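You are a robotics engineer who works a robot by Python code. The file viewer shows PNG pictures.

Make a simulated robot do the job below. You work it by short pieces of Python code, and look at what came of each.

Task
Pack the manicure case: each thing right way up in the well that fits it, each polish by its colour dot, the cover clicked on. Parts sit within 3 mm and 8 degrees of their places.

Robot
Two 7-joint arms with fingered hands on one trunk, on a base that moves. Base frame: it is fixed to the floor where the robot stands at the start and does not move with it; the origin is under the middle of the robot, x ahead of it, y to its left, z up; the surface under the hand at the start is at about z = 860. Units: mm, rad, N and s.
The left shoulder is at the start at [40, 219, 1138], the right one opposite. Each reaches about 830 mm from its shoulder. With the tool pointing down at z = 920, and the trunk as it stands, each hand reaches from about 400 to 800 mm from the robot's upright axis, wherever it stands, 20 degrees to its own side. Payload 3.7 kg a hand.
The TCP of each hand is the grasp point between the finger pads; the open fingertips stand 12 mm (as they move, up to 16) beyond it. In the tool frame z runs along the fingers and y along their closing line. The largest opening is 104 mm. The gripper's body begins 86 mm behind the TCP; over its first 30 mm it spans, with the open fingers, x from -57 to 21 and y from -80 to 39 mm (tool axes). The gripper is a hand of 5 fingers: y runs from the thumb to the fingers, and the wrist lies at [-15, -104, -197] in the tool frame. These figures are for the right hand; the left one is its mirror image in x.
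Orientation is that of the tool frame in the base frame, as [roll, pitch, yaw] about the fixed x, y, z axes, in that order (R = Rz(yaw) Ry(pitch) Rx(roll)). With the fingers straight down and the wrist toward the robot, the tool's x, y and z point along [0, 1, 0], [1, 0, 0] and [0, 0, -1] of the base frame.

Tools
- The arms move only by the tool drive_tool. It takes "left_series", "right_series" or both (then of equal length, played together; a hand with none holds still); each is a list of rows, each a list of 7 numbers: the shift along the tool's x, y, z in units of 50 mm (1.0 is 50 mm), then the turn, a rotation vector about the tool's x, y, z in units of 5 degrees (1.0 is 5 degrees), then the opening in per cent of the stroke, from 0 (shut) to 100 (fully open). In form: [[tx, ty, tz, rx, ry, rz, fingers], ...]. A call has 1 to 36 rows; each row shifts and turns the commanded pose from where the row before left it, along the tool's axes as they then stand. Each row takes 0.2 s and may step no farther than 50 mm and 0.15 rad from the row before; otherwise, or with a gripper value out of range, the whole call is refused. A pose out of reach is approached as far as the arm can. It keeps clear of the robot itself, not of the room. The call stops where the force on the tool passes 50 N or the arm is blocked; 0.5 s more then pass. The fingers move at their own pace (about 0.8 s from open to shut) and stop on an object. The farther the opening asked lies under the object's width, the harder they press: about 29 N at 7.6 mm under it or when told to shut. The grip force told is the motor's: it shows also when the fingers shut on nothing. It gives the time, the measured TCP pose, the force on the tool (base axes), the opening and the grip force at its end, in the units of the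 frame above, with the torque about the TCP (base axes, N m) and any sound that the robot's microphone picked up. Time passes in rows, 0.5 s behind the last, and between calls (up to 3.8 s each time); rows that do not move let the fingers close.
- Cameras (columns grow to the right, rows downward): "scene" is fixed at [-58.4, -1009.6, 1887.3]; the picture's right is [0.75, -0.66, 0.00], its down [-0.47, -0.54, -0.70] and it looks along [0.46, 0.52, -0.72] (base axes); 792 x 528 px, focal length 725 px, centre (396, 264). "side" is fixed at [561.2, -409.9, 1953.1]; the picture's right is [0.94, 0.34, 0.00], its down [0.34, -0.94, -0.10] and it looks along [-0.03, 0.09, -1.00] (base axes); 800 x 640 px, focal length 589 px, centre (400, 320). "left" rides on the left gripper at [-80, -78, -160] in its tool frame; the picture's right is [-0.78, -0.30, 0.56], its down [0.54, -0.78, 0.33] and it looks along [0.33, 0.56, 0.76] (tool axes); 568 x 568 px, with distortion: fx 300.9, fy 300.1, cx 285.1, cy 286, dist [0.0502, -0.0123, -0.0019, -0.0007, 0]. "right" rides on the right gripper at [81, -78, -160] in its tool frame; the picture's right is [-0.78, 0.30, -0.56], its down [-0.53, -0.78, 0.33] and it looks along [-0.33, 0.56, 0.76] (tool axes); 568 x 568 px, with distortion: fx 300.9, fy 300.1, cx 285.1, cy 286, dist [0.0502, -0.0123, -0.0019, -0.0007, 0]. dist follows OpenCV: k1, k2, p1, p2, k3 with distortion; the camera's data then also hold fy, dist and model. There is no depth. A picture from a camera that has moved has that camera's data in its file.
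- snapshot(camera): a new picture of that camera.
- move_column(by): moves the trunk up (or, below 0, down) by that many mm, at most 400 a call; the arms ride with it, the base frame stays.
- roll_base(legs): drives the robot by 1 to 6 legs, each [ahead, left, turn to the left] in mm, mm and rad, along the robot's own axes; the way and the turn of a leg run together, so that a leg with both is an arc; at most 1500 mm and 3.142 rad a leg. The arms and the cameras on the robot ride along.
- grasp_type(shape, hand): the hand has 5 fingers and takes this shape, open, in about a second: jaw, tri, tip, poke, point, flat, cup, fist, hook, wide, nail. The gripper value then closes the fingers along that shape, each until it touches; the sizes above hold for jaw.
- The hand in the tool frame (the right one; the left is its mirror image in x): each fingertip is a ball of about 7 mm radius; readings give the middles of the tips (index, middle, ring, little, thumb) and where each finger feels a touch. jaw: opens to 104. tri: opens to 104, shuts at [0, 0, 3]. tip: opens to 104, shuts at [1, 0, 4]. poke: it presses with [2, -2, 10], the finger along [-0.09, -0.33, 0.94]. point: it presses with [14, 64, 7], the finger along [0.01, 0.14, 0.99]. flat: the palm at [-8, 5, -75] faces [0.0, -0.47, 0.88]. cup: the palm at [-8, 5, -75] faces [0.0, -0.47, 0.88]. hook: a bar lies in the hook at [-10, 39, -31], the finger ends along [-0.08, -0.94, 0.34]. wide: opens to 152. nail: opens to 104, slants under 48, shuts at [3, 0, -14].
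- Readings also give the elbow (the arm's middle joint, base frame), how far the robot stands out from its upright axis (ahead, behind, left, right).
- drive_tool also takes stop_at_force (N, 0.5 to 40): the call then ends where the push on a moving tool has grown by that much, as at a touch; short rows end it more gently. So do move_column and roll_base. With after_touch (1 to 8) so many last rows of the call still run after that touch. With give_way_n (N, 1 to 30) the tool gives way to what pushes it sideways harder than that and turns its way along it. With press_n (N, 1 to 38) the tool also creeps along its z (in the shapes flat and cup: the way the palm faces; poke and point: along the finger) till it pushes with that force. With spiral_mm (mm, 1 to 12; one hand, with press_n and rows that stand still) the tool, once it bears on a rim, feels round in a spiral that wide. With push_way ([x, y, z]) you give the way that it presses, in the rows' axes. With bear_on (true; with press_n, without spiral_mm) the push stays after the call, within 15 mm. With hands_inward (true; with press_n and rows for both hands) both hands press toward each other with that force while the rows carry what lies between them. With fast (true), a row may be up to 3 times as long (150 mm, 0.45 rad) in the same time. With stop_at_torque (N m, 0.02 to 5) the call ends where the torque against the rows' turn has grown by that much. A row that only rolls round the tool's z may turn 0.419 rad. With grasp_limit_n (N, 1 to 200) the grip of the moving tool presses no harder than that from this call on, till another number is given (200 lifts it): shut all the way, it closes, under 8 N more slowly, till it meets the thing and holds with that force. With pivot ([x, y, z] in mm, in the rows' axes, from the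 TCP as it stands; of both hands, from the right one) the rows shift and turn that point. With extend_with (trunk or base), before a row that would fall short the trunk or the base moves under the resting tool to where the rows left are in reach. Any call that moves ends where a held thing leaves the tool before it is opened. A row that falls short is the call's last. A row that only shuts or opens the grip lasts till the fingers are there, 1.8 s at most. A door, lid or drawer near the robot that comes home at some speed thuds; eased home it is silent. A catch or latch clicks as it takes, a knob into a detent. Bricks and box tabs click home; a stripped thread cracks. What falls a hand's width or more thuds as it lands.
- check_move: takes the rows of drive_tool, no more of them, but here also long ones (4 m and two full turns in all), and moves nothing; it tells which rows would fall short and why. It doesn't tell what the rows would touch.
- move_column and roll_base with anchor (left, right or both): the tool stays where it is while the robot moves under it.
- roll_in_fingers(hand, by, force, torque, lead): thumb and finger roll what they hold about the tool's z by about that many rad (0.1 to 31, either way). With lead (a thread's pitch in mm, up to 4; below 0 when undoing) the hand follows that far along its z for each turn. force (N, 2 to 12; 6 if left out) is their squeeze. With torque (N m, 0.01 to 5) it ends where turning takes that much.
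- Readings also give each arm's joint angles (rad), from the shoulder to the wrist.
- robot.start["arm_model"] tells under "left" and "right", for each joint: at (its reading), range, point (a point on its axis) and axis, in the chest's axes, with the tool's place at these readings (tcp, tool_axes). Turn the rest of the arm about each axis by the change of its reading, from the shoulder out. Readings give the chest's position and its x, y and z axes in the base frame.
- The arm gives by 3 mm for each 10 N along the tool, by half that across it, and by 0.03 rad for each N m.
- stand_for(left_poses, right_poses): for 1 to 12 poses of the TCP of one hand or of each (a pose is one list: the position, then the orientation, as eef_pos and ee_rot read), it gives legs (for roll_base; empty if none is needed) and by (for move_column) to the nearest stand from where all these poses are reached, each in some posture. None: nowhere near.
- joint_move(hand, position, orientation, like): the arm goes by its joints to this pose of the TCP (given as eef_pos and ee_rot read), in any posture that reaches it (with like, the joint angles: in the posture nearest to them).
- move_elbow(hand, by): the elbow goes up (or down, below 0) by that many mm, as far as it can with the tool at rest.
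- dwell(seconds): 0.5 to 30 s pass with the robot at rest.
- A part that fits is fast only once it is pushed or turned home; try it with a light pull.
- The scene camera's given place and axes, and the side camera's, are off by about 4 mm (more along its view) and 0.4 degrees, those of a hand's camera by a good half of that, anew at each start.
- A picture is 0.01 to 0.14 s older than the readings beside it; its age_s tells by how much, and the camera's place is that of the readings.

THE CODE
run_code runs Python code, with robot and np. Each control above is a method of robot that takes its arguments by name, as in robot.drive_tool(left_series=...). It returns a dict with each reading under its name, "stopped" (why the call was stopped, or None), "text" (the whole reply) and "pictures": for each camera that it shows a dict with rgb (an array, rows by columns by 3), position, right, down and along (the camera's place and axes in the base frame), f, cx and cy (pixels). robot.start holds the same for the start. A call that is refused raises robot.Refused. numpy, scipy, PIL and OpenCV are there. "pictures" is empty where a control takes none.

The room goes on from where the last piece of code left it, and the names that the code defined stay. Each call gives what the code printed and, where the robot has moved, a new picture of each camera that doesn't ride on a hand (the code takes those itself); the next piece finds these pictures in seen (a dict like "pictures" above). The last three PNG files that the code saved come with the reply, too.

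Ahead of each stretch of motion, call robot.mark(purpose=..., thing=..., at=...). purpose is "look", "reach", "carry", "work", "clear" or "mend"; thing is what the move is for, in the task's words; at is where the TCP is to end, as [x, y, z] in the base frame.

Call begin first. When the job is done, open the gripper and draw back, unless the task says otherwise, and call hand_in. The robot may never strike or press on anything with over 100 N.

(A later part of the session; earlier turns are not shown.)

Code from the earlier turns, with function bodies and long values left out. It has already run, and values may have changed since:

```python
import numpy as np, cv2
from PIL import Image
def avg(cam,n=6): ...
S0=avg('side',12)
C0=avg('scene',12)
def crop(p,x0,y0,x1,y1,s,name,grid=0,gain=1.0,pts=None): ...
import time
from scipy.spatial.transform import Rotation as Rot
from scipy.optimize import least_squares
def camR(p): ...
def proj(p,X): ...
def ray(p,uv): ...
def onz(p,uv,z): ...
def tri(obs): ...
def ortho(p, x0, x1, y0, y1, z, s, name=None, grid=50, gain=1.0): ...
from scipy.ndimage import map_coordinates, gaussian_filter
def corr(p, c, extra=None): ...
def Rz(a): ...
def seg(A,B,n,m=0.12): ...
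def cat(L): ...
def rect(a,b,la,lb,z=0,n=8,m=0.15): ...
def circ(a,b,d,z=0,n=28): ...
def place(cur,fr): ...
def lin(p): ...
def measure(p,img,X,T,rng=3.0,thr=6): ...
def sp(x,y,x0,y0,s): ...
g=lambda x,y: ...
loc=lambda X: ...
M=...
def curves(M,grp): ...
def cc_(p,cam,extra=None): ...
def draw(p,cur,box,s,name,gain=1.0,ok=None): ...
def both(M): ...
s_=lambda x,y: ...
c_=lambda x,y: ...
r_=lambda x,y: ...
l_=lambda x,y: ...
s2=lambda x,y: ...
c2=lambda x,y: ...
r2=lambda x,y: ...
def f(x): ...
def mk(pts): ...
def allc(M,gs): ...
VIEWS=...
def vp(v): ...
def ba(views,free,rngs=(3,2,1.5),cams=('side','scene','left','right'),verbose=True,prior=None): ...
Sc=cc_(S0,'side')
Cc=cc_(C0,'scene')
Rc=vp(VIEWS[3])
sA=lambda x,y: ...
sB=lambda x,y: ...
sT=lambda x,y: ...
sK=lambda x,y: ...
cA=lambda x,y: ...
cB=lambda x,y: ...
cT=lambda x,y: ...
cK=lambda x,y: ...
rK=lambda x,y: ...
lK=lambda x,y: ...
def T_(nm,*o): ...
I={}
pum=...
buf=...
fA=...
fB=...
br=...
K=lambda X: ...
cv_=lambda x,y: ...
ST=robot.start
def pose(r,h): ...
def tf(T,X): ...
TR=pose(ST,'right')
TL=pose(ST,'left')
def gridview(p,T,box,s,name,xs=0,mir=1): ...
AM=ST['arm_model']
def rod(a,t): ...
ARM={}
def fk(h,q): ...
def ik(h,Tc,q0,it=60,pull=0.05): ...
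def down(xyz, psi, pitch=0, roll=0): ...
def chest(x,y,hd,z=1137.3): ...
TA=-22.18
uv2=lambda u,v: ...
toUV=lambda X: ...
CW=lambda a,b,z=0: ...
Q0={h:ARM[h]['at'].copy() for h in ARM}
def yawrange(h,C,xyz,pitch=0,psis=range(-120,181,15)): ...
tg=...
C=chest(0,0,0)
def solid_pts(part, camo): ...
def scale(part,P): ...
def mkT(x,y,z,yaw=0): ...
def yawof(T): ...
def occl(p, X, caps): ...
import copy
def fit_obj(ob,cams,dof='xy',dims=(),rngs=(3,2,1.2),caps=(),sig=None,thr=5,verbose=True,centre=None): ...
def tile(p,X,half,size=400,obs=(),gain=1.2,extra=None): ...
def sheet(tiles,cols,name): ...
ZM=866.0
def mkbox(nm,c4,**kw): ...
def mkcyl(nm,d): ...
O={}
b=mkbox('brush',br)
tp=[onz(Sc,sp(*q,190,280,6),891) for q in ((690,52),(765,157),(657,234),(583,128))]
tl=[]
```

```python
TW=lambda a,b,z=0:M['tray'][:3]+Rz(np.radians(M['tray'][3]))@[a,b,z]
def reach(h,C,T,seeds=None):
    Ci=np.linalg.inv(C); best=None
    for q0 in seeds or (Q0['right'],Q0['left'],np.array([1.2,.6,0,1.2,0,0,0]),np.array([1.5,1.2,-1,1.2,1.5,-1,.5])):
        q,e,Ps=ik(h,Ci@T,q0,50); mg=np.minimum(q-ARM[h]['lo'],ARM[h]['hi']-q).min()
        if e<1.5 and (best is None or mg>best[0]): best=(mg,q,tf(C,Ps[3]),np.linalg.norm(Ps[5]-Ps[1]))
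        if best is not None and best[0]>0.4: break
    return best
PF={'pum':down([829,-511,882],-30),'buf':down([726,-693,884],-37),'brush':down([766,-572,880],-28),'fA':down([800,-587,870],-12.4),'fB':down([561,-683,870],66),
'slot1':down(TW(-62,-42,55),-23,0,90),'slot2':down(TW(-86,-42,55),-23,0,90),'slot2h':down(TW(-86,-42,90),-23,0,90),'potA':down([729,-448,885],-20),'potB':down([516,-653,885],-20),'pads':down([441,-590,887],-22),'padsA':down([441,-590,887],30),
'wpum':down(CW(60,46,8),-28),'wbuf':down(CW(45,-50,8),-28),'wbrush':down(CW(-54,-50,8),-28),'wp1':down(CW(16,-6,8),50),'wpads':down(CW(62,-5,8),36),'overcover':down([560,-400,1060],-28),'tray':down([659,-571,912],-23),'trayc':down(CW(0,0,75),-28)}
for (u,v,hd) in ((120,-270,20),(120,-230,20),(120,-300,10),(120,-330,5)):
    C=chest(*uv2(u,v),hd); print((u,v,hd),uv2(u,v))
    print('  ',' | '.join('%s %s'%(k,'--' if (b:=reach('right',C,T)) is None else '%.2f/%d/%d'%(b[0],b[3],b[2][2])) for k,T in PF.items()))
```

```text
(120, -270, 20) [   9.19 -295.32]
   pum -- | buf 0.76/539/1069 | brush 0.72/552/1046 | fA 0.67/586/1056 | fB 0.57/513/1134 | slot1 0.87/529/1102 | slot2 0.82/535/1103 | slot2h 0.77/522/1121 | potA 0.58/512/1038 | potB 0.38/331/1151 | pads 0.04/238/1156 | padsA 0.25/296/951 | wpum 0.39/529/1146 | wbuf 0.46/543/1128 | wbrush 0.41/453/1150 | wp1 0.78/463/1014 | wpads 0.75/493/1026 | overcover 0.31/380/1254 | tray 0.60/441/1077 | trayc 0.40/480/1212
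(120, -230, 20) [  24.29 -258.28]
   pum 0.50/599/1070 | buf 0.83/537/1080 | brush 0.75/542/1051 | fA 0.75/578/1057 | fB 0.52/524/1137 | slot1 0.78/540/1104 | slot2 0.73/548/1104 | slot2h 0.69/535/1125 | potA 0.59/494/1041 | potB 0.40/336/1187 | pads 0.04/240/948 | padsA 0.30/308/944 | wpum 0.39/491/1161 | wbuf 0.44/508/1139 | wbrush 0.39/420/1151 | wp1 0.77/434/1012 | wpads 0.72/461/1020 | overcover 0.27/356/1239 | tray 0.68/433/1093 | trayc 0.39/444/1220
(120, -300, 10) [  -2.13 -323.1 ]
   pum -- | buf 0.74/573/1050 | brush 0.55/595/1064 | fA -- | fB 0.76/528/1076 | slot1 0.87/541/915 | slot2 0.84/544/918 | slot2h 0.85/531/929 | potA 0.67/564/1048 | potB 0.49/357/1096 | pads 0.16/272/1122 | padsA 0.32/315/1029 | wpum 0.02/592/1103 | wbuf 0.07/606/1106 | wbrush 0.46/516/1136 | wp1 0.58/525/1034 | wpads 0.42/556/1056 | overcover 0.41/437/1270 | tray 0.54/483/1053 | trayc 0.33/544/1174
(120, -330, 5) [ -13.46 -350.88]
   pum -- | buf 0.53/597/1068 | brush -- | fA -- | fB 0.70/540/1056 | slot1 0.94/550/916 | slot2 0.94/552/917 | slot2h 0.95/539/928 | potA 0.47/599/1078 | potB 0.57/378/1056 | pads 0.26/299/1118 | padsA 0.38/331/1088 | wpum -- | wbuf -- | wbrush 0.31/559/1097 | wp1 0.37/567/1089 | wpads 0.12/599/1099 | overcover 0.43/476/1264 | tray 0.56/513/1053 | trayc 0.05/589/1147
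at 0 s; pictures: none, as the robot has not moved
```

```python
from scipy.spatial.transform import Slerp
for (u,v,hd) in ((120,-200,30),(120,-200,25)):
    C=chest(*uv2(u,v),hd); print((u,v,hd),uv2(u,v))
    print('  ',' | '.join('%s %s'%(k,'--' if (b:=reach('right',C,T)) is None else '%.2f/%d/%d'%(b[0],b[3],b[2][2])) for k,T in PF.items()))
LAST=dict(ST); LOG=[]
def upd(r):
    for k,v in r.items():
        if k!='pictures': LAST[k]=v
    return r
def cur(h): return pose(LAST,h)
def show(r,h='right'):
    T=pose(r,h); print('t=%.1f'%r['clock'],h,T[:3,3],'psi %.1f'%np.degrees(np.arctan2(T[1,1],T[0,1])),'zaxis',np.degrees(T[:2,2]),'F',r[h+'_wrist_force'],'open',r[h+'_opening'],'grip',r[h+'_gripper_force'],'elbow',r[h+'_elbow'],'stop:',r['stopped'])
    extra=[l for l in r['text'].split('\n') if not l.startswith(('clock','left_','right_','trunk travel','robot x','stands out','chest '))]
    extra+=[l for l in r['text'].split('\n') if l.startswith(h) and 'touch' in l]
    if extra: print('   ',extra)
def dense(keys,blend=40,n=60):
    # keys: list of (T, opening). polyline with rounded corners
    P=np.array([k[0][:3,3] for k in keys]); N=len(P); Rs=Slerp(np.arange(N),Rot.from_matrix([k[0][:3,:3] for k in keys])); op=np.array([k[1] for k in keys],float)
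    L=np.linalg.norm(np.diff(P,axis=0),axis=1)+1e-6
    bl=[blend]*N if np.isscalar(blend) else [0]+list(blend)+[0]
    u=np.linspace(0,N-1,n*(N-1)+1); pos=np.stack([np.interp(u,np.arange(N),P[:,i]) for i in range(3)],1)
    for i in range(1,N-1):
        a=min(bl[i]/L[i-1],.5); b=min(bl[i]/L[i],.5)
        if a<=0: continue
        A=P[i]+(P[i-1]-P[i])*a; B=P[i]+(P[i+1]-P[i])*b; m=(u>=i-a)&(u<=i+b); t=np.where(u[m]<i,(u[m]-(i-a))/a*.5,.5+(u[m]-i)/b*.5)[:,None]
        pos[m]=(1-t)**2*A+2*t*(1-t)*P[i]+t*t*B
    return u,pos,Rs,np.interp(u,np.arange(N),op)
def plan(keys,v=42,w=0.125,blend=40,nrows=None,ramp=2.5,minrows=1):
    u,pos,Rs,op=dense(keys,blend); R=Rs(u)
    ds=np.maximum(np.linalg.norm(np.diff(pos,axis=0),axis=1)/v,(R[:-1].inv()*R[1:]).magnitude()/w)+1e-7; s=np.r_[0,np.cumsum(ds)]; S=s[-1]
    ra=min(ramp,np.sqrt(S*ramp)); n=nrows or max(minrows,int(np.ceil(S+ra)))
    t=np.linspace(0,n,n*40+1); vel=np.clip(np.minimum(t,n-t)/max(min(ra,n/2),1e-6),0,1); c=np.r_[0,np.cumsum((vel[1:]+vel[:-1])/2)]; c=c/c[-1]*S
    uu=np.clip(np.interp(c[40::40],s,u),0,u[-1]); out=[]
    for a in uu:
        T=np.eye(4); T[:3,3]=[np.interp(a,u,pos[:,i]) for i in range(3)]; T[:3,:3]=Rs(a).as_matrix(); out.append((T,float(np.interp(a,u,op))))
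    return out
def rows(T0,seq):
    out=[]
    for T,o in seq:
        D=np.linalg.inv(T0)@T; out.append([*map(float,D[:3,3]/50),*map(float,np.degrees(Rot.from_matrix(D[:3,:3]).as_rotvec())/5),float(np.clip(o/104*100,0,100))]); T0=T
    return out
OPEN={'left':104.,'right':104.}
def go(h,keys,v=42,w=0.125,blend=40,pre=(),post=(),check=False,quiet=False,minrows=1,**kw):
    T0=cur(h); seq=[(T0,o) for o in pre]; o0=pre[-1] if len(pre) else OPEN[h]
    seq+=plan([(T0,o0)]+list(keys),v,w,blend,minrows=minrows) if len(keys) else []
    Te=seq[-1][0] if seq else T0; seq+=[(Te,o) for o in post]
    rw=rows(T0,seq)
    if check:
        r=robot.check_move(**{h+'_series':rw[:36]}); print(len(rw),'rows;',r['text']); return seq
    r=upd(robot.drive_tool(**{h+'_series':rw},**kw)); OPEN[h]=seq[-1][1]; LOG.append((h,seq[-1][0],pose(r,h),r['stopped']))
    if not quiet:
        show(r,h); Tm=pose(r,h); print('    rows',len(rw),'err',Tm[:3,3]-Te[:3,3],np.degrees(Rot.from_matrix(Tm[:3,:3]@Te[:3,:3].T).as_rotvec()))
    return r
def sh(T,dx=0,dy=0,dz=0):
    T=T.copy(); T[:3,3]+=[dx,dy,dz]; return T
def atz(T,z):
    T=T.copy(); T[2,3]=z; return T
def leg(x,y,hd):
    x0,y0,h0=LAST['robot x, y, heading']; th=np.radians(hd)-h0; d=Rz(-h0-th/2)@[x-x0,y-y0,0]; k=np.sinc(th/2/np.pi)
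    return [float(d[0]/k),float(d[1]/k),float(th)]
print(leg(*uv2(120,-200),28))
```

```text
(120, -200, 30) [  35.62 -230.5 ]
   pum 0.78/560/1067 | buf 0.97/519/1139 | brush 0.90/511/1104 | fA 0.99/551/1096 | fB 0.62/528/1103 | slot1 0.76/546/1139 | slot2 0.69/557/1135 | slot2h 0.72/544/919 | potA 0.70/451/1086 | potB 0.40/334/922 | pads 0.03/236/918 | padsA 0.33/317/929 | wpum 0.34/426/1175 | wbuf 0.38/444/1148 | wbrush 0.32/359/1145 | wp1 0.56/376/1034 | wpads 0.67/400/1023 | overcover 0.06/308/1047 | tray 0.69/406/1169 | trayc 0.31/379/1220
(120, -200, 25) [  35.62 -230.5 ]
   pum 0.78/574/1058 | buf 0.96/527/1114 | brush 0.82/522/1077 | fA 0.90/562/1075 | fB 0.56/530/1128 | slot1 0.78/547/1124 | slot2 0.73/557/1121 | slot2h 0.76/545/919 | potA 0.65/466/1063 | potB 0.41/338/1198 | pads 0.04/239/928 | padsA 0.33/317/934 | wpum 0.36/445/1173 | wbuf 0.41/463/1147 | wbrush 0.35/378/1149 | wp1 0.64/394/1020 | wpads 0.69/418/1019 | overcover 0.16/324/1204 | tray 0.74/417/1143 | trayc 0.35/399/1223
[-24.589819523482852, -235.4887000585226, 0.4866921905584123]
at 0 s; pictures: none, as the robot has not moved
```

```python
robot.mark(purpose='reach',thing='pumice stone',at=[829,-511,882])
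r=upd(robot.roll_base(legs=[leg(*uv2(120,-200),24)]))
print(r['text'])
r=upd(robot.grasp_type(shape='tri',hand='right'))
print(r['right_fingertips'],r['right_opening'])
def snap(cam,n=3): return avg(cam,n)
L1=snap('left'); R1=snap('right')
sheet([L1['rgb'],R1['rgb']],2,'a.png')
```

```text
clock: 2.4
left_eef_pos: [417.8, -46.0, 1122.5]
left_ee_rot: [-3.139, -0.003, 2.009]
left_wrist_force: [-0.3, -0.9, 0.0]
left_moment: [0.03, 0.0, 0.0]
left_opening: 103.5
left_gripper_force: 0.1
left_shape: jaw
left_fingertips: [[-6.2, 57.9, 2.9], [11.9, 59.0, 3.8], [27.7, 60.4, 0.5], [43.1, 56.9, -19.4], [-0.7, -58.4, 2.2]]
left_joint angles: [1.965, 0.353, -1.37, 1.899, 1.382, -1.751, 1.506]
left_elbow: [195.6, 185.8, 1258.2]
right_eef_pos: [461.1, -443.1, 1139.2]
right_ee_rot: [-3.141, -0.003, 2.008]
right_wrist_force: [0.0, 0.1, -0.2]
right_moment: [0.05, 0.02, -0.01]
right_opening: 103.6
right_gripper_force: 0.1
right_shape: jaw
right_fingertips: [[6.5, 57.7, 2.9], [-11.0, 59.3, 4.2], [-28.0, 59.0, -0.8], [-43.5, 57.8, -18.7], [0.0, -58.5, 1.8]]
right_joint angles: [1.147, 1.785, -0.354, 2.246, 1.815, -1.573, 0.588]
right_elbow: [251.7, -713.1, 1180.2]
trunk travel left (down, up): [-375.0, 96.0]
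robot x, y, heading: [33.7, -233.3, 0.441]
stands out: [502.0, 360.0, 368.0, 606.0]
chest position: [36.5, -234.0, 1138.2]
chest axes: [[0.9058, 0.4237, -0.0007], [-0.4237, 0.9058, 0.0028], [0.0018, -0.0022, 1.0]]
[[6.7, 58.4, 2.8], [-9.1, 58.2, 4.3], [-24.6, -6.2, -51.9], [-36.8, -8.3, -55.7], [0.0, -58.5, 1.8]] 101.9
at 3 s; pictures: scene, side, a.png
```

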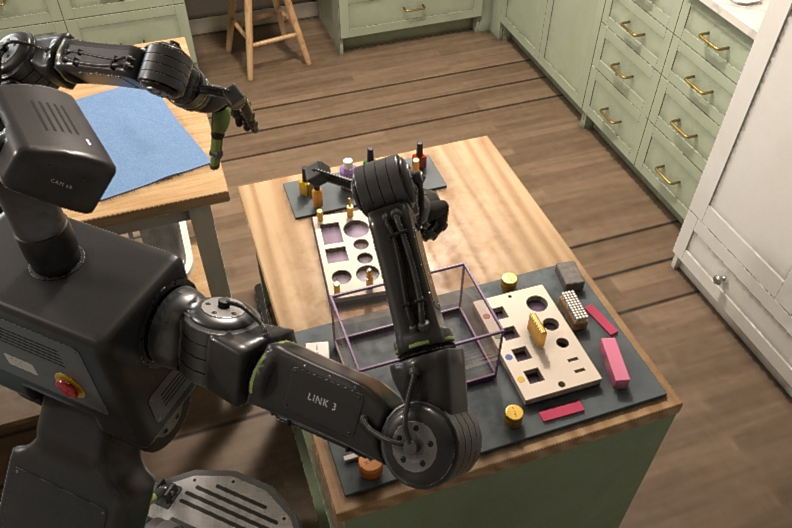

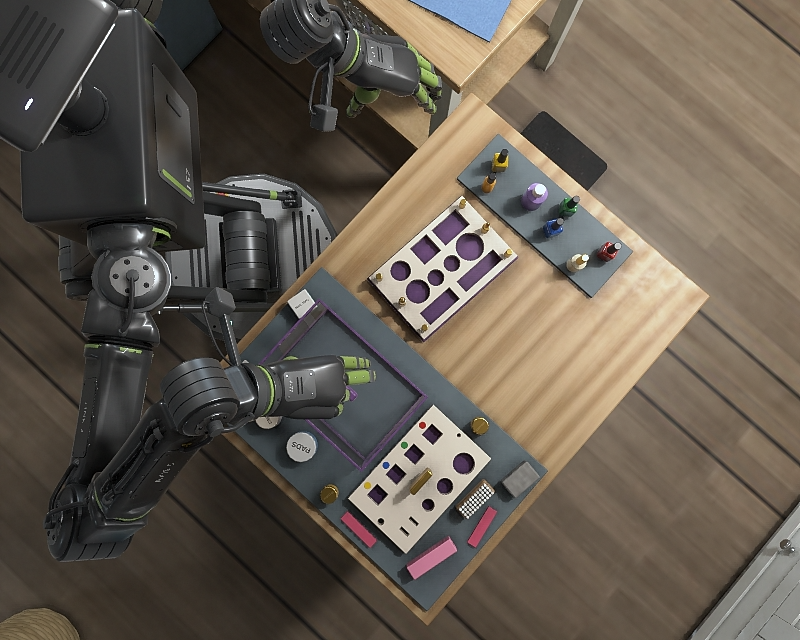

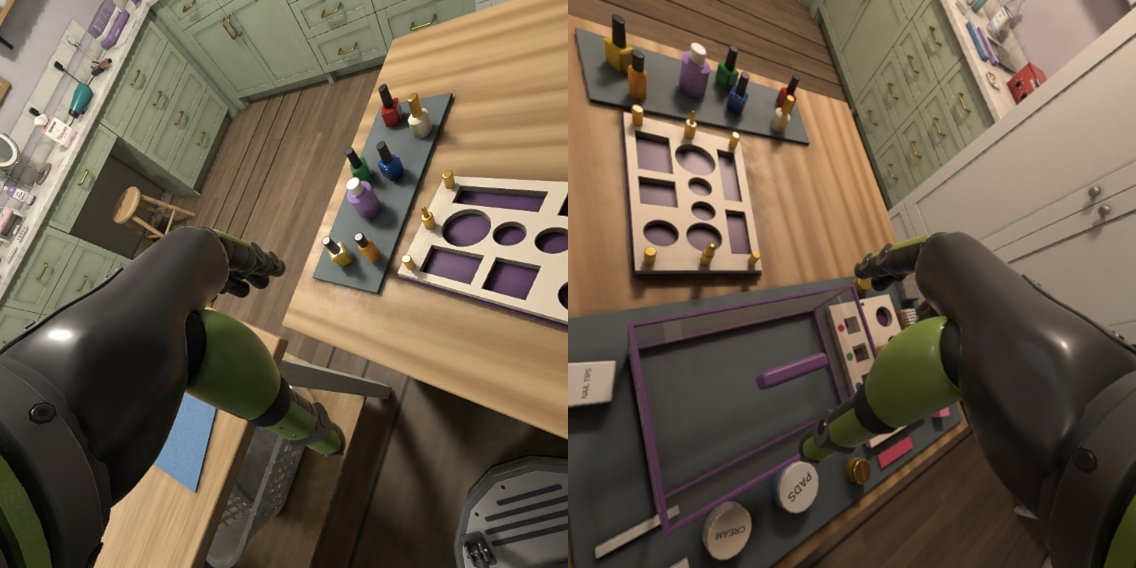

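```python
XS=np.array([.6,.6,.6,.12,.12,.12])
def hand_caps(h,r=None,T=None,grow=0):
    r=r or LAST; T=pose(r,h) if T is None else T; m=np.array([1 if h=='right' else -1,1,1]); tips=np.array(r[h+'_fingertips'])*m
    kn=np.array([[11,30,-68],[-9,33,-66],[-27,30,-68],[-45,26,-72]]); caps=[]
    for i in range(4):
        d=tips[i]-kn[i]; L=np.linalg.norm(d); n=np.array([0,d[2],-d[1]])/np.hypot(d[1],d[2]); hgt=np.sqrt(max(0,44**2-(L/2)**2))
        mid=(tips[i]+kn[i])/2+n*hgt; caps+=[(kn[i],mid,11),(mid,tips[i],9)]
    tb=np.array([3,-42,-92.]); mid=(tb+tips[4])/2+[0,-4,0]
    caps+=[(tb,mid,19),(mid,tips[4],10)]
    caps+=[(np.array([5,-45,-120.]),np.array([5,22,-75.]),20),(np.array([-38,-45,-120.]),np.array([-38,20,-75.]),20),(np.array([-15,-45,-120.]),np.array([-15,22,-75.]),20),(np.array([-15,-60,-140.]),np.array([-15,-104,-197.]),44)]
    return [(tf(T,a*m),tf(T,b*m),rr+grow) for a,b,rr in caps]
def arm_caps(h,r=None):
    r=r or LAST; T=pose(r,h); m=np.array([1 if h=='right' else -1,1,1]); W=tf(T,np.array([-15,-104,-197])*m); E=np.array(r[h+'_elbow'])
    return hand_caps(h,r,grow=3)+[(W,E,60),(tf(T,np.array([90,-85,-172])*m),W,22)]
def capmask(p,caps,step=2):
    H,W=p['rgb'].shape[:2]; g=np.stack(np.meshgrid(np.arange(0,W,step),np.arange(0,H,step)),-1).reshape(-1,2).astype(float)
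    d=ray(p,g); o=occl(p,p['position']+d*np.minimum(1500,(p['position'][2]-865)/np.maximum(-d[:,2:],1e-3)),caps).reshape(len(range(0,H,step)),-1)
    return ~cv2.resize(o.astype(np.uint8),(W,H),interpolation=cv2.INTER_NEAREST).astype(bool)
mR=capmask(cc_(R1,'right'),hand_caps('right',grow=2))
im=R1['rgb'].copy(); im[~mR]=(im[~mR]*.6+[100,0,0]).astype(np.uint8); Image.fromarray(im).save('a.png')
VIEWS+=[dict(p=L1,cam='left',g=['case','mat1'],x=np.zeros(6)),dict(p=R1,cam='right',g=['case','mat1','mat2'],x=np.zeros(6),mask=mR)]
FR=['case','tray','mat1','mat2','table','mat1.out','mat2.out','table.out']
t=time.time(); s=ba(VIEWS,FR,prior=lambda:np.array([(M['mat1'][2]-M['mat2'][2])/0.3])); print(time.time()-t)
for k in FR: print(k,M[k])
for v in VIEWS[2:]: print(v['cam'],v['x'])
Tp=down([829.2,-511,882],-30.2)
go('right',[(down([690,-490,1090],-10),80),(sh(Tp,dz=60),62),(Tp,55)],check=True)
```

```text
med |r| [('side', 1098, 0.07), ('scene', 1028, 0.11), ('left', 377, 0.1), ('right', 512, 0.07), ('left', 317, 0.14), ('right', 459, 0.09)]
side [-0.06  0.04 -6.19 -0.17  0.03 -0.13]
scene [ 0.07  0.57  5.13  0.34  0.18 -0.34]
left [-0.05  0.82 -2.05 -0.09 -0.01  0.09]
right [ 0.12  1.45 -0.09 -0.02 -0.04  0.08]
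21.52210259437561
case [ 569.43 -193.62  878.61   61.61]
tray [ 658.1  -570.44  884.77   67.04]
mat1 [717.21 -30.76 866.   -22.56]
mat2 [ 552.35 -528.05  866.05  -22.12]
table [ 632.53 -329.5   858.69  -22.12]
mat1.out [340.98 119.15]
mat2.out [562.75 330.28]
table.out [600.57 800.45]
left [-0.22  0.01 -0.45 -0.02 -0.05  0.01]
right [-0.28 -0.28 -0.42  0.06 -0.09  0.07]
left [ 0.21  0.1   0.37 -0.02  0.04  0.03]
right [ 0.3   0.46  0.42 -0.07  0.07 -0.03]
15 rows; every row is in reach
right fingertips at the last pose, as now bent (base frame): [[883.0, -533.0, 881.0], [875.0, -548.0, 880.0], [810.0, -529.0, 936.0], [802.0, -538.0, 940.0], [777.0, -481.0, 882.0]]
at 3 s; pictures: scene, side, a.png
```

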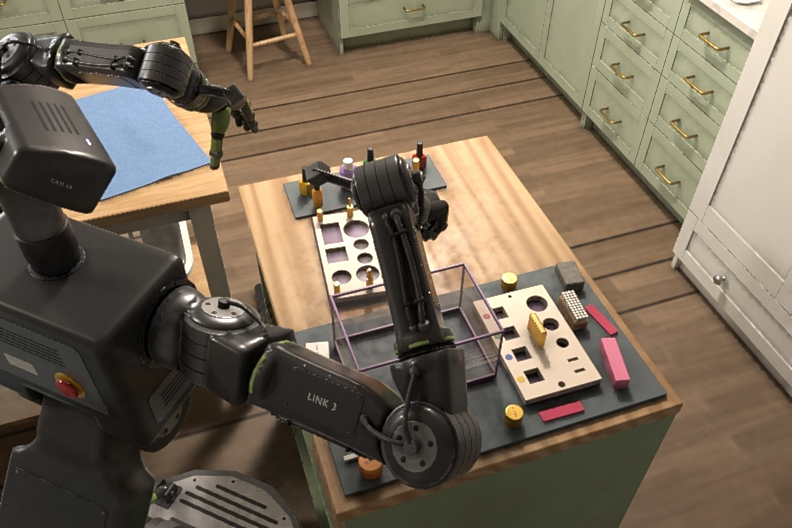

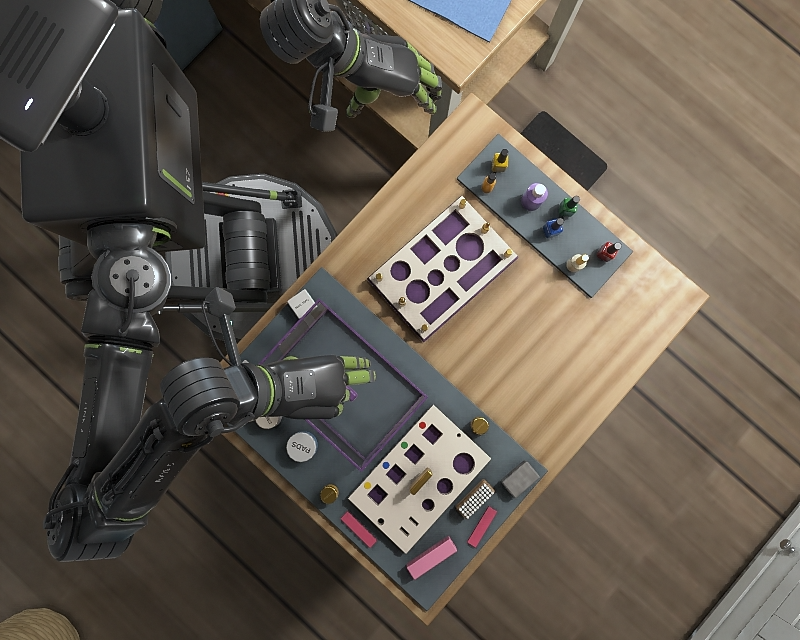

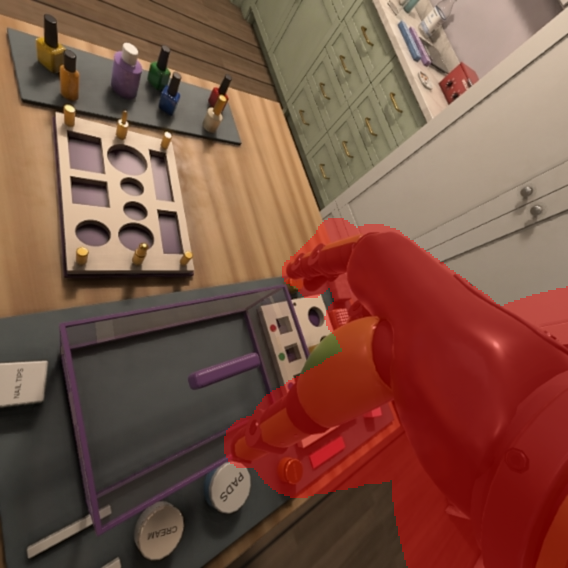

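```python
def go2(kl,kr,v=42,w=0.125,blend=40,check=False,**kw):
    TL,TR=cur('left'),cur('right'); a=plan([(TL,OPEN['left'])]+kl,v,w,blend); b=plan([(TR,OPEN['right'])]+kr,v,w,blend); n=max(len(a),len(b))
    a+= [a[-1]]*(n-len(a)); b+=[b[-1]]*(n-len(b))
    if check: print(n,robot.check_move(left_series=rows(TL,a),right_series=rows(TR,b))['text']); return
    r=upd(robot.drive_tool(left_series=rows(TL,a),right_series=rows(TR,b),**kw)); OPEN['left']=a[-1][1]; OPEN['right']=b[-1][1]
    for h,s_ in (('left',a),('right',b)):
        show(r,h); Tm=pose(r,h); Te=s_[-1][0]; print('    err',Tm[:3,3]-Te[:3,3],np.degrees(Rot.from_matrix(Tm[:3,:3]@Te[:3,:3].T).as_rotvec()))
    return r
def fixed(): return cc_(S0,'side'),cc_(C0,'scene')
Sc,Cc=fixed()
for nm in O: O[nm]=fit_obj(O[nm],[Sc,Cc],'xyz' if O[nm]['parts'][0]['k']=='cyl' else 'xyzw',verbose=False)
print({k:O[k]['T'][:3,3] for k in O})
Tp=down([*O['pum']['T'][:2,3],882],yawof(O['pum']['T'])-90)
robot.mark(purpose='reach',thing='pumice stone',at=list(Tp[:3,3]))
r=go2([(down([240,275,1125],25),104)],[(down([700,-490,1080],-12),80),(atz(Tp,960),60),(atz(Tp,922),56)],blend=60)
print(r['right_fingertips'],r['right_joint angles'],r['chest position'])
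R2=snap('right'); Image.fromarray(cv2.resize(R2['rgb'],None,fx=1.6,fy=1.6,interpolation=cv2.INTER_CUBIC)).save('a.png')
```

```text
{'wax': array([ 286.87, -567.12,  866.78]), 'cream': array([ 363.4 , -559.59,  866.75]), 'pads': array([ 440.  , -589.55,  866.74]), 'potA': array([ 727.82, -447.26,  866.6 ]), 'potB': array([ 514.43, -652.25,  866.72]), 'pum': array([ 827.93, -510.33,  866.64]), 'buf': array([ 724.62, -692.96,  866.66]), 'fA': array([ 793.47, -614.52,  866.65]), 'fB': array([ 586.7 , -694.38,  866.67]), 'brush': array([ 764.36, -571.45,  866.92]), 'tips': array([ 349.83, -348.68,  866.78])}
t=7.3 left [ 236.2  275.1 1126.9] psi 25.1 zaxis [-0.16  0.12] F [0.0, -0.4, 0.3] open 103.5 grip 0.1 elbow [-102.5, 289.2, 1161.5] stop: None
    ["left joints allow a turn about the tool's z of: [1.92, -2.094]", "right joints allow a turn about the tool's z of: [0.524, -1.047]"]
    err [-3.8  0.1  1.9] [0.12 0.16 0.11]
t=7.3 right [ 825.3 -510.5  925.5] psi -30.1 zaxis [-0.21  0.05] F [0.2, 0.2, -0.2] open 55.0 grip 0.1 elbow [446.9, -538.2, 1062.8] stop: None
    ["left joints allow a turn about the tool's z of: [1.92, -2.094]", "right joints allow a turn about the tool's z of: [0.524, -1.047]"]
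    err [-2.63 -0.17  3.5 ] [0.05 0.21 0.07]
[[8.4, 35.1, 3.6], [-9.4, 34.0, 4.4], [-24.7, -7.3, -55.3], [-36.9, -8.7, -61.8], [0.0, -34.4, 2.6]] [1.148, 0.853, -0.668, 0.904, 0.524, -1.367, 0.801] [36.4, -230.5, 1138.3]
at 7 s; pictures: scene, side, a.png
```

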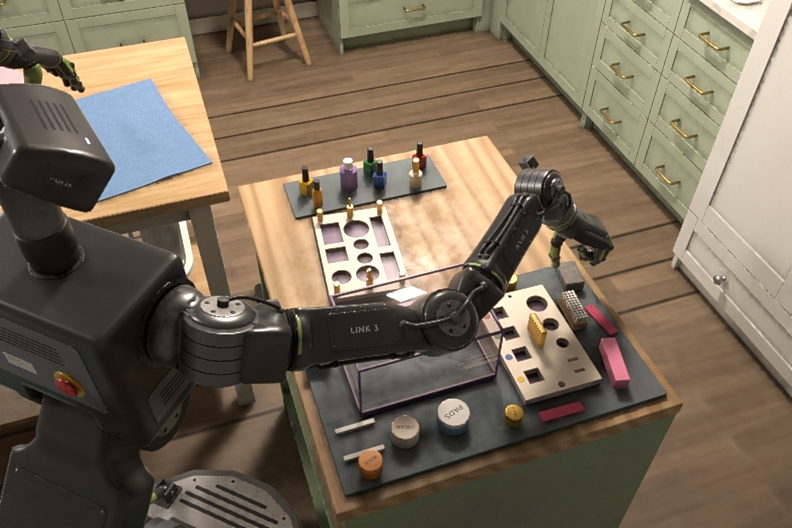

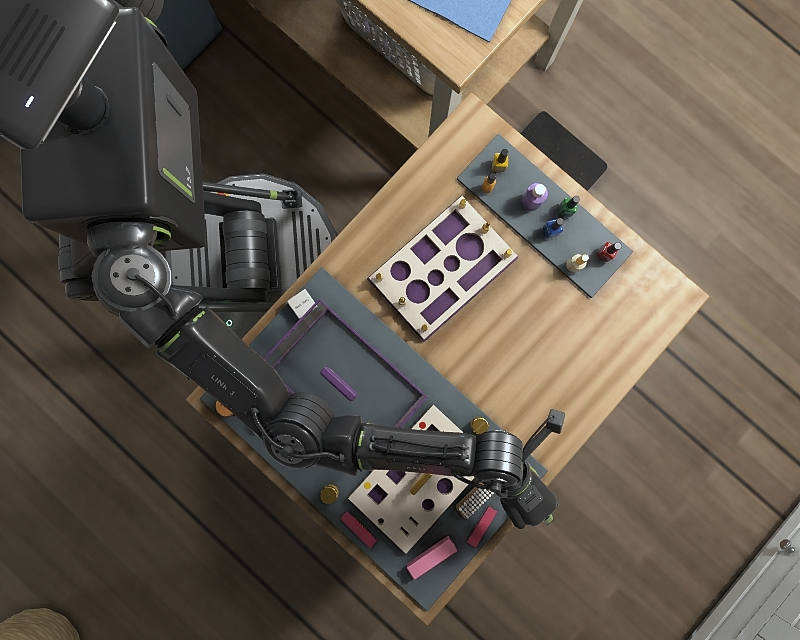

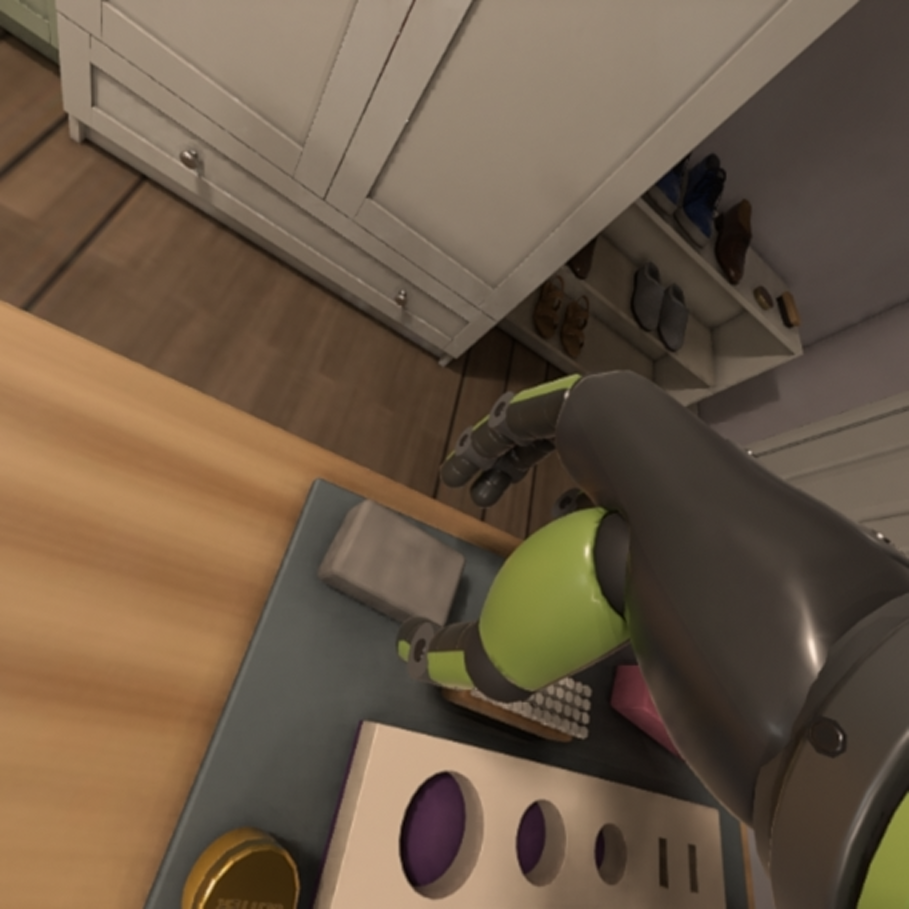

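```python
def hand_caps(h,r=None,T=None,grow=0):
    r=r or LAST; T=pose(r,h) if T is None else T; m=np.array([1 if h=='right' else -1,1,1]); tips=np.array(r[h+'_fingertips'])*m
    kn=np.array([[11,30,-68],[-9,33,-66],[-27,30,-68],[-45,26,-72]]); caps=[]
    for i in range(4):
        d=tips[i]-kn[i]; L=np.linalg.norm(d); n=np.array([0,d[2],-d[1]])/np.hypot(d[1],d[2]); hgt=np.sqrt(max(0,42**2-(L/2)**2))
        mid=(tips[i]+kn[i])/2+n*hgt; caps+=[(kn[i],mid,10),(mid,tips[i],8)]
    tb=np.array([6,-35,-92.]); mid=np.array([3,-40+(tips[4][1]+34)*.2,-58.]); ip=tips[4]*.55+mid*.45+[0,-3,0]
    caps+=[(tb,mid,17),(mid,ip,10),(ip,tips[4],8)]
    caps+=[(np.array([5,-45,-120.]),np.array([5,22,-75.]),19),(np.array([-38,-45,-120.]),np.array([-38,20,-75.]),19),(np.array([-15,-45,-120.]),np.array([-15,22,-75.]),19),(np.array([-15,-60,-140.]),np.array([-15,-104,-197.]),36)]
    return [(tf(T,a*m),tf(T,b*m),rr+grow) for a,b,rr in caps]
def locate(p,h,groups,skip=(),caps=None,keep=True,verbose=True):
    # hand camera pose from the fixed models; returns corrected picture and TCP pose
    v=dict(p=p,cam=h,g=list(groups),x=np.zeros(6),skip=list(skip),mask=capmask(cc_(p,h),hand_caps(h,grow=2)+list(caps or []),4),r=dict(LAST))
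    ba([v],[],rngs=(5,3,1.5),cams=(),verbose=verbose)
    if keep: VIEWS.append(v)
    return v
def camT(p):
    T=np.eye(4); T[:3,:3]=camR(p).T; T[:3,3]=p['position']; return T
def tcp_of(v):
    return camT(vp(v))@np.linalg.inv(camT(cc_(v['p'],v['cam'])))@pose(v['r'],v['cam'])
v=locate(R2,'right',['tray','mat2','table']); print(v['x'],tcp_of(v)[:3,3]-cur('right')[:3,3])
o=fit_obj(O['pum'],[vp(v),Sc,Cc],'xyw',[(0,'d',0),(0,'d',1),(0,'z',1)],caps=hand_caps('right',grow=1))
im=R2['rgb'].copy(); mR=v['mask']; im[~mR]=(im[~mR]*.8+[50,0,0]).astype(np.uint8); p=dict(vp(v)); p['rgb']=im
X=np.concatenate([c[0] for c in allc(M,['tray','mat2']).values()]+[tf(tcp_of(v),LAST['right_fingertips'])])
sheet([tile(p,[790,-520,890],170,1000,[o],extra=X)],1,'a.png')
```

```text
med |r| [('right', 33, 0.43)]
[-0.88 -0.67  0.1   0.1  -0.07  0.07] [ 1.15  0.94 -0.44]
pum pos [ 828.68 -511.31  866.64] yaw 58.9 tilt [0. 0.] d [ 0.76 -0.97 -0.92] dims [57.16 36.5  22.84] sd [0.12 0.12 0.34] [(0, 46, 0.35), (2, 85, 0.3)]
at 7 s; pictures: a.png
```

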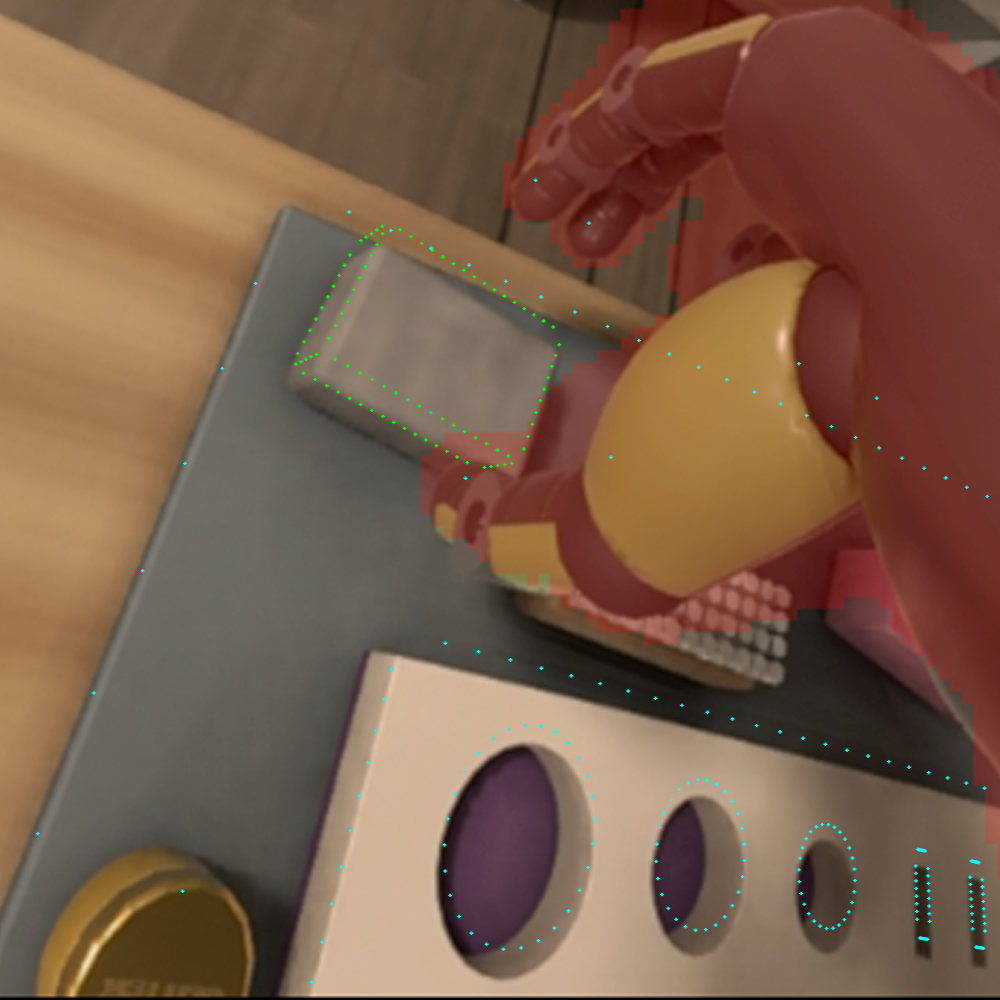

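```python
def coarse(v,rng=14):
    p=vp(v); cur_=allc(M,v['g']); X=np.concatenate([c[0] for k,c in cur_.items() if k not in v.get('skip',[])]); T=np.concatenate([c[1] for k,c in cur_.items() if k not in v.get('skip',[])])
    uv=proj(p,X); t=proj(p,X+T*.5)-uv; t/=np.linalg.norm(t,axis=1,keepdims=True); n=np.stack([-t[:,1],t[:,0]],1)
    ok=(uv>rng).all(1)&(uv<568-rng).all(1)&(((X-p['position'])@p['along'])>20); ok[ok]=v['mask'][uv[ok,1].astype(int),uv[ok,0].astype(int)]
    uv,n,X=uv[ok],n[ok],X[ok]; g=gaussian_filter(p['rgb'].astype(np.float32).mean(2),1.2); gy,gx=np.gradient(g); best=(0,0,0)
    for dx in range(-rng,rng+1):
        for dy in range(-rng,rng+1):
            c=[uv[:,1]+dy,uv[:,0]+dx]; sc=np.minimum(np.abs(map_coordinates(gx,c,order=1)*n[:,0]+map_coordinates(gy,c,order=1)*n[:,1]),15).mean()
            if sc>best[0]: best=(sc,dx,dy)
    D=np.median((X-p['position'])@p['along']); v['x']=v['x']+np.r_[-best[1]*D/300,-best[2]*D/300,0,0,0,0]; return best
v=VIEWS[-1]; v['x']=np.zeros(6); print(coarse(v),v['x'])
XS=np.array([1.2,1.2,1.2,.15,.15,.15]); _xs=XS.copy()
XS=np.array([5,5,5,.5,.5,.5]); ba([v],[],rngs=(4,3,1.5),cams=()); print(v['x']); XS=_xs
s=ba(VIEWS,FR,rngs=(2,1.5),prior=lambda:np.array([(M['mat1'][2]-M['mat2'][2])/0.3]))
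for k in FR[:5]: print(k,M[k])
for w_ in VIEWS[2:]: print(w_['cam'],w_['x'])
Sc,Cc=fixed()
for nm in O: O[nm]=fit_obj(O[nm],[Sc,Cc],'xyz' if O[nm]['parts'][0]['k']=='cyl' else 'xyzw',verbose=False)
X=np.concatenate([c[0] for c in allc(M,['tray','mat2']).values()]+[tf(tcp_of(v),LAST['right_fingertips'])])
sheet([tile(vp(v),[790,-520,890],170,1000,[O['pum'],O['potA'],O['brush']],extra=X)],1,'a.png')
```

```text
(np.float64(10.042034912338208), 2, 8) [-1.58 -6.31  0.    0.    0.    0.  ]
med |r| [('right', 91, 0.27)]
[-0.8  -4.23  2.45  0.12  0.11  0.08]
med |r| [('side', 1098, 0.07), ('scene', 1028, 0.11), ('left', 378, 0.1), ('right', 512, 0.07), ('left', 317, 0.13), ('right', 459, 0.09), ('right', 92, 0.21)]
side [-0.06 -0.8  -5.96 -0.13  0.04 -0.1 ]
scene [-1.28  0.36  6.07  0.35  0.19 -0.31]
left [-0.87  1.17 -1.48 -0.08 -0.02  0.11]
right [-0.99 -0.24  0.08  0.01 -0.03  0.13]
case [ 569.17 -192.18  878.58   61.58]
tray [ 657.59 -569.03  884.74   67.01]
mat1 [717.08 -29.35 865.92 -22.6 ]
mat2 [ 551.83 -526.55  865.98  -22.15]
table [ 632.22 -328.06  858.7   -22.15]
left [-0.53  0.31 -0.82 -0.05 -0.04  0.04]
right [-0.5   0.65 -1.35 -0.01 -0.1   0.04]
left [ 0.1   0.27  0.58 -0.01  0.03  0.04]
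right [ 0.45  1.26  0.17 -0.11  0.04 -0.03]
right [-0.44 -2.04  1.2   0.13  0.04  0.08]
at 7 s; pictures: a.png
```

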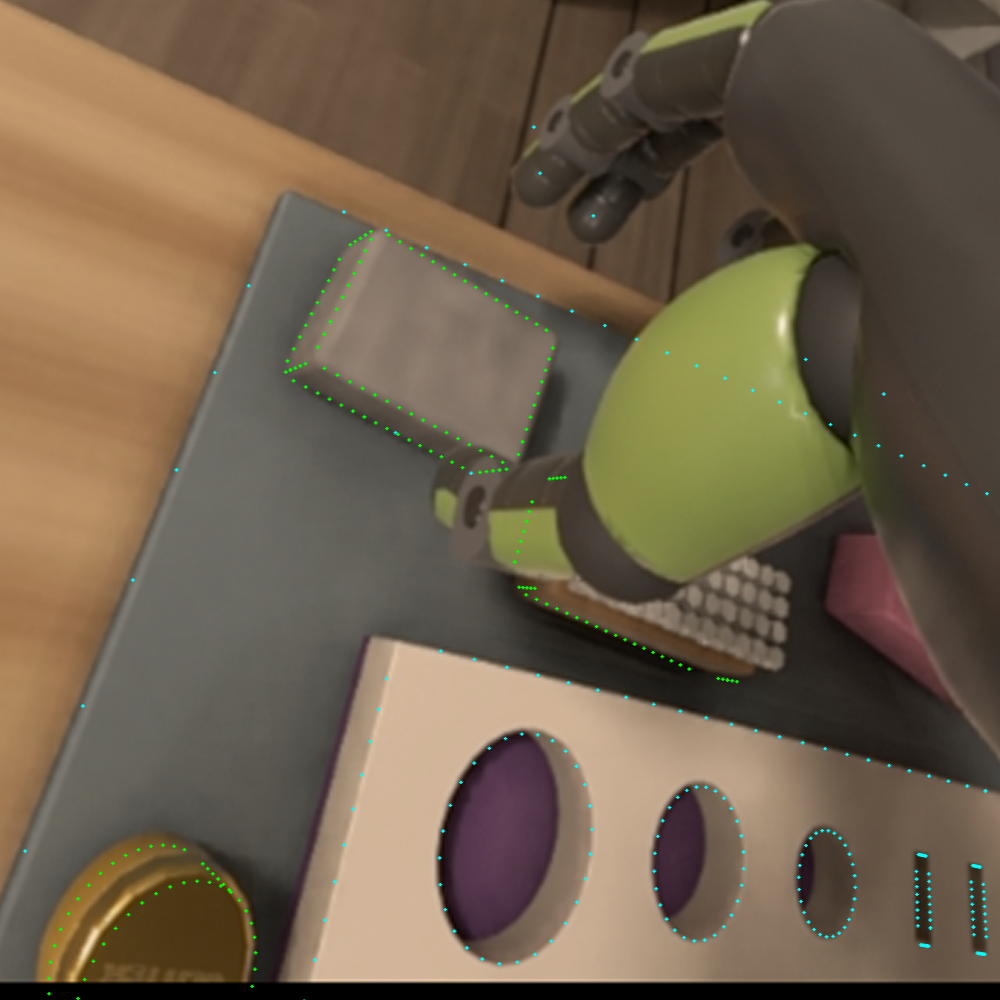

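```python
def depth_scan(v,key,ds=np.arange(4,22,.5)):
    p=vp(v); grp=key.split('.')[0]; X,T=curves(M,grp)[key]; img=lin(v['p']); out=[]; poly=proj(p,X).astype(np.float32)
    for d in ds:
        Xd=X-[0,0,d]; uv=proj(p,Xd); ok=np.array([cv2.pointPolygonTest(poly,(float(a),float(b)),True)>2 for a,b in uv])
        t=proj(p,Xd+T*.5)-uv; t/=np.linalg.norm(t,axis=1,keepdims=True); n=np.stack([-t[:,1],t[:,0]],1)
        f=lambda q:np.stack([map_coordinates(img[...,c],[q[:,1],q[:,0]],order=1) for c in range(3)],-1)
        out.append(np.linalg.norm(f(uv+.6*n)-f(uv-.6*n),axis=1)[ok].mean() if ok.sum()>3 else 0)
    return ds[np.argmax(out)]
print([depth_scan(VIEWS[i],k) for i in (2,4) for k in ('case.pads','case.p1','case.buf','case.tips')])
print([depth_scan(VIEWS[6],k) for k in ('tray.rem','tray.top','tray.oil')])
robot.mark(purpose='reach',thing='pumice stone',at=[*O['pum']['T'][:2,3],888])
r=upd(robot.move_elbow(hand='right',by=90)); show(r); print(r['right_joint angles'])
R3=snap('right')
def locate(p,h,groups,skip=(),caps=None,keep=True,verbose=False):
    global XS
    v=dict(p=p,cam=h,g=list(groups),x=np.zeros(6),skip=list(skip),mask=capmask(cc_(p,h),hand_caps(h,grow=3)+list(caps or []),4),r=dict(LAST))
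    coarse(v,10); _xs=XS; XS=np.array([3,3,3,.2,.2,.2]); ba([v],[],rngs=(4,2.5,1.5),cams=(),verbose=True); XS=_xs
    if keep: VIEWS.append(v)
    v['tcp']=tcp_of(v); Tm=pose(v['r'],h)
    print('  tcp by camera',v['tcp'][:3,3],'minus reading',v['tcp'][:3,3]-Tm[:3,3],np.degrees(Rot.from_matrix(v['tcp'][:3,:3]@Tm[:3,:3].T).as_rotvec()))
    return v
print(tcp_of(VIEWS[6])[:3,3])
v=locate(R3,'right',['tray','mat2','table'])
```

```text
[np.float64(11.0), np.float64(10.5), np.float64(11.0), np.float64(11.5), np.float64(11.0), np.float64(10.5), np.float64(16.0), np.float64(10.5)]
[np.float64(13.0), np.float64(13.5), np.float64(13.5)]
t=9.6 right [ 825.  -509.4  926. ] psi -30.0 zaxis [-0.16  0.02] F [-0.2, -0.8, 0.3] open 55.0 grip 0.1 elbow [446.6, -554.6, 1123.9] stop: None
[1.499, 0.97, -1.478, 0.902, 0.988, -1.187, 0.998]
[ 828.07 -510.75  925.14]
code10:15: RuntimeWarning: invalid value encountered in cast
  uv=np.clip(np.round(q).astype(int),0,[img.shape[1]-1,img.shape[0]-1]); ok&=v['mask'][uv[:,1],uv[:,0]]
med |r| [('right', 89, 0.2)]
  tcp by camera [ 827.83 -509.74  925.68] minus reading [ 2.83 -0.34 -0.32] [-0.06 -0.07 -0.05]
at 10 s; pictures: scene, side
```

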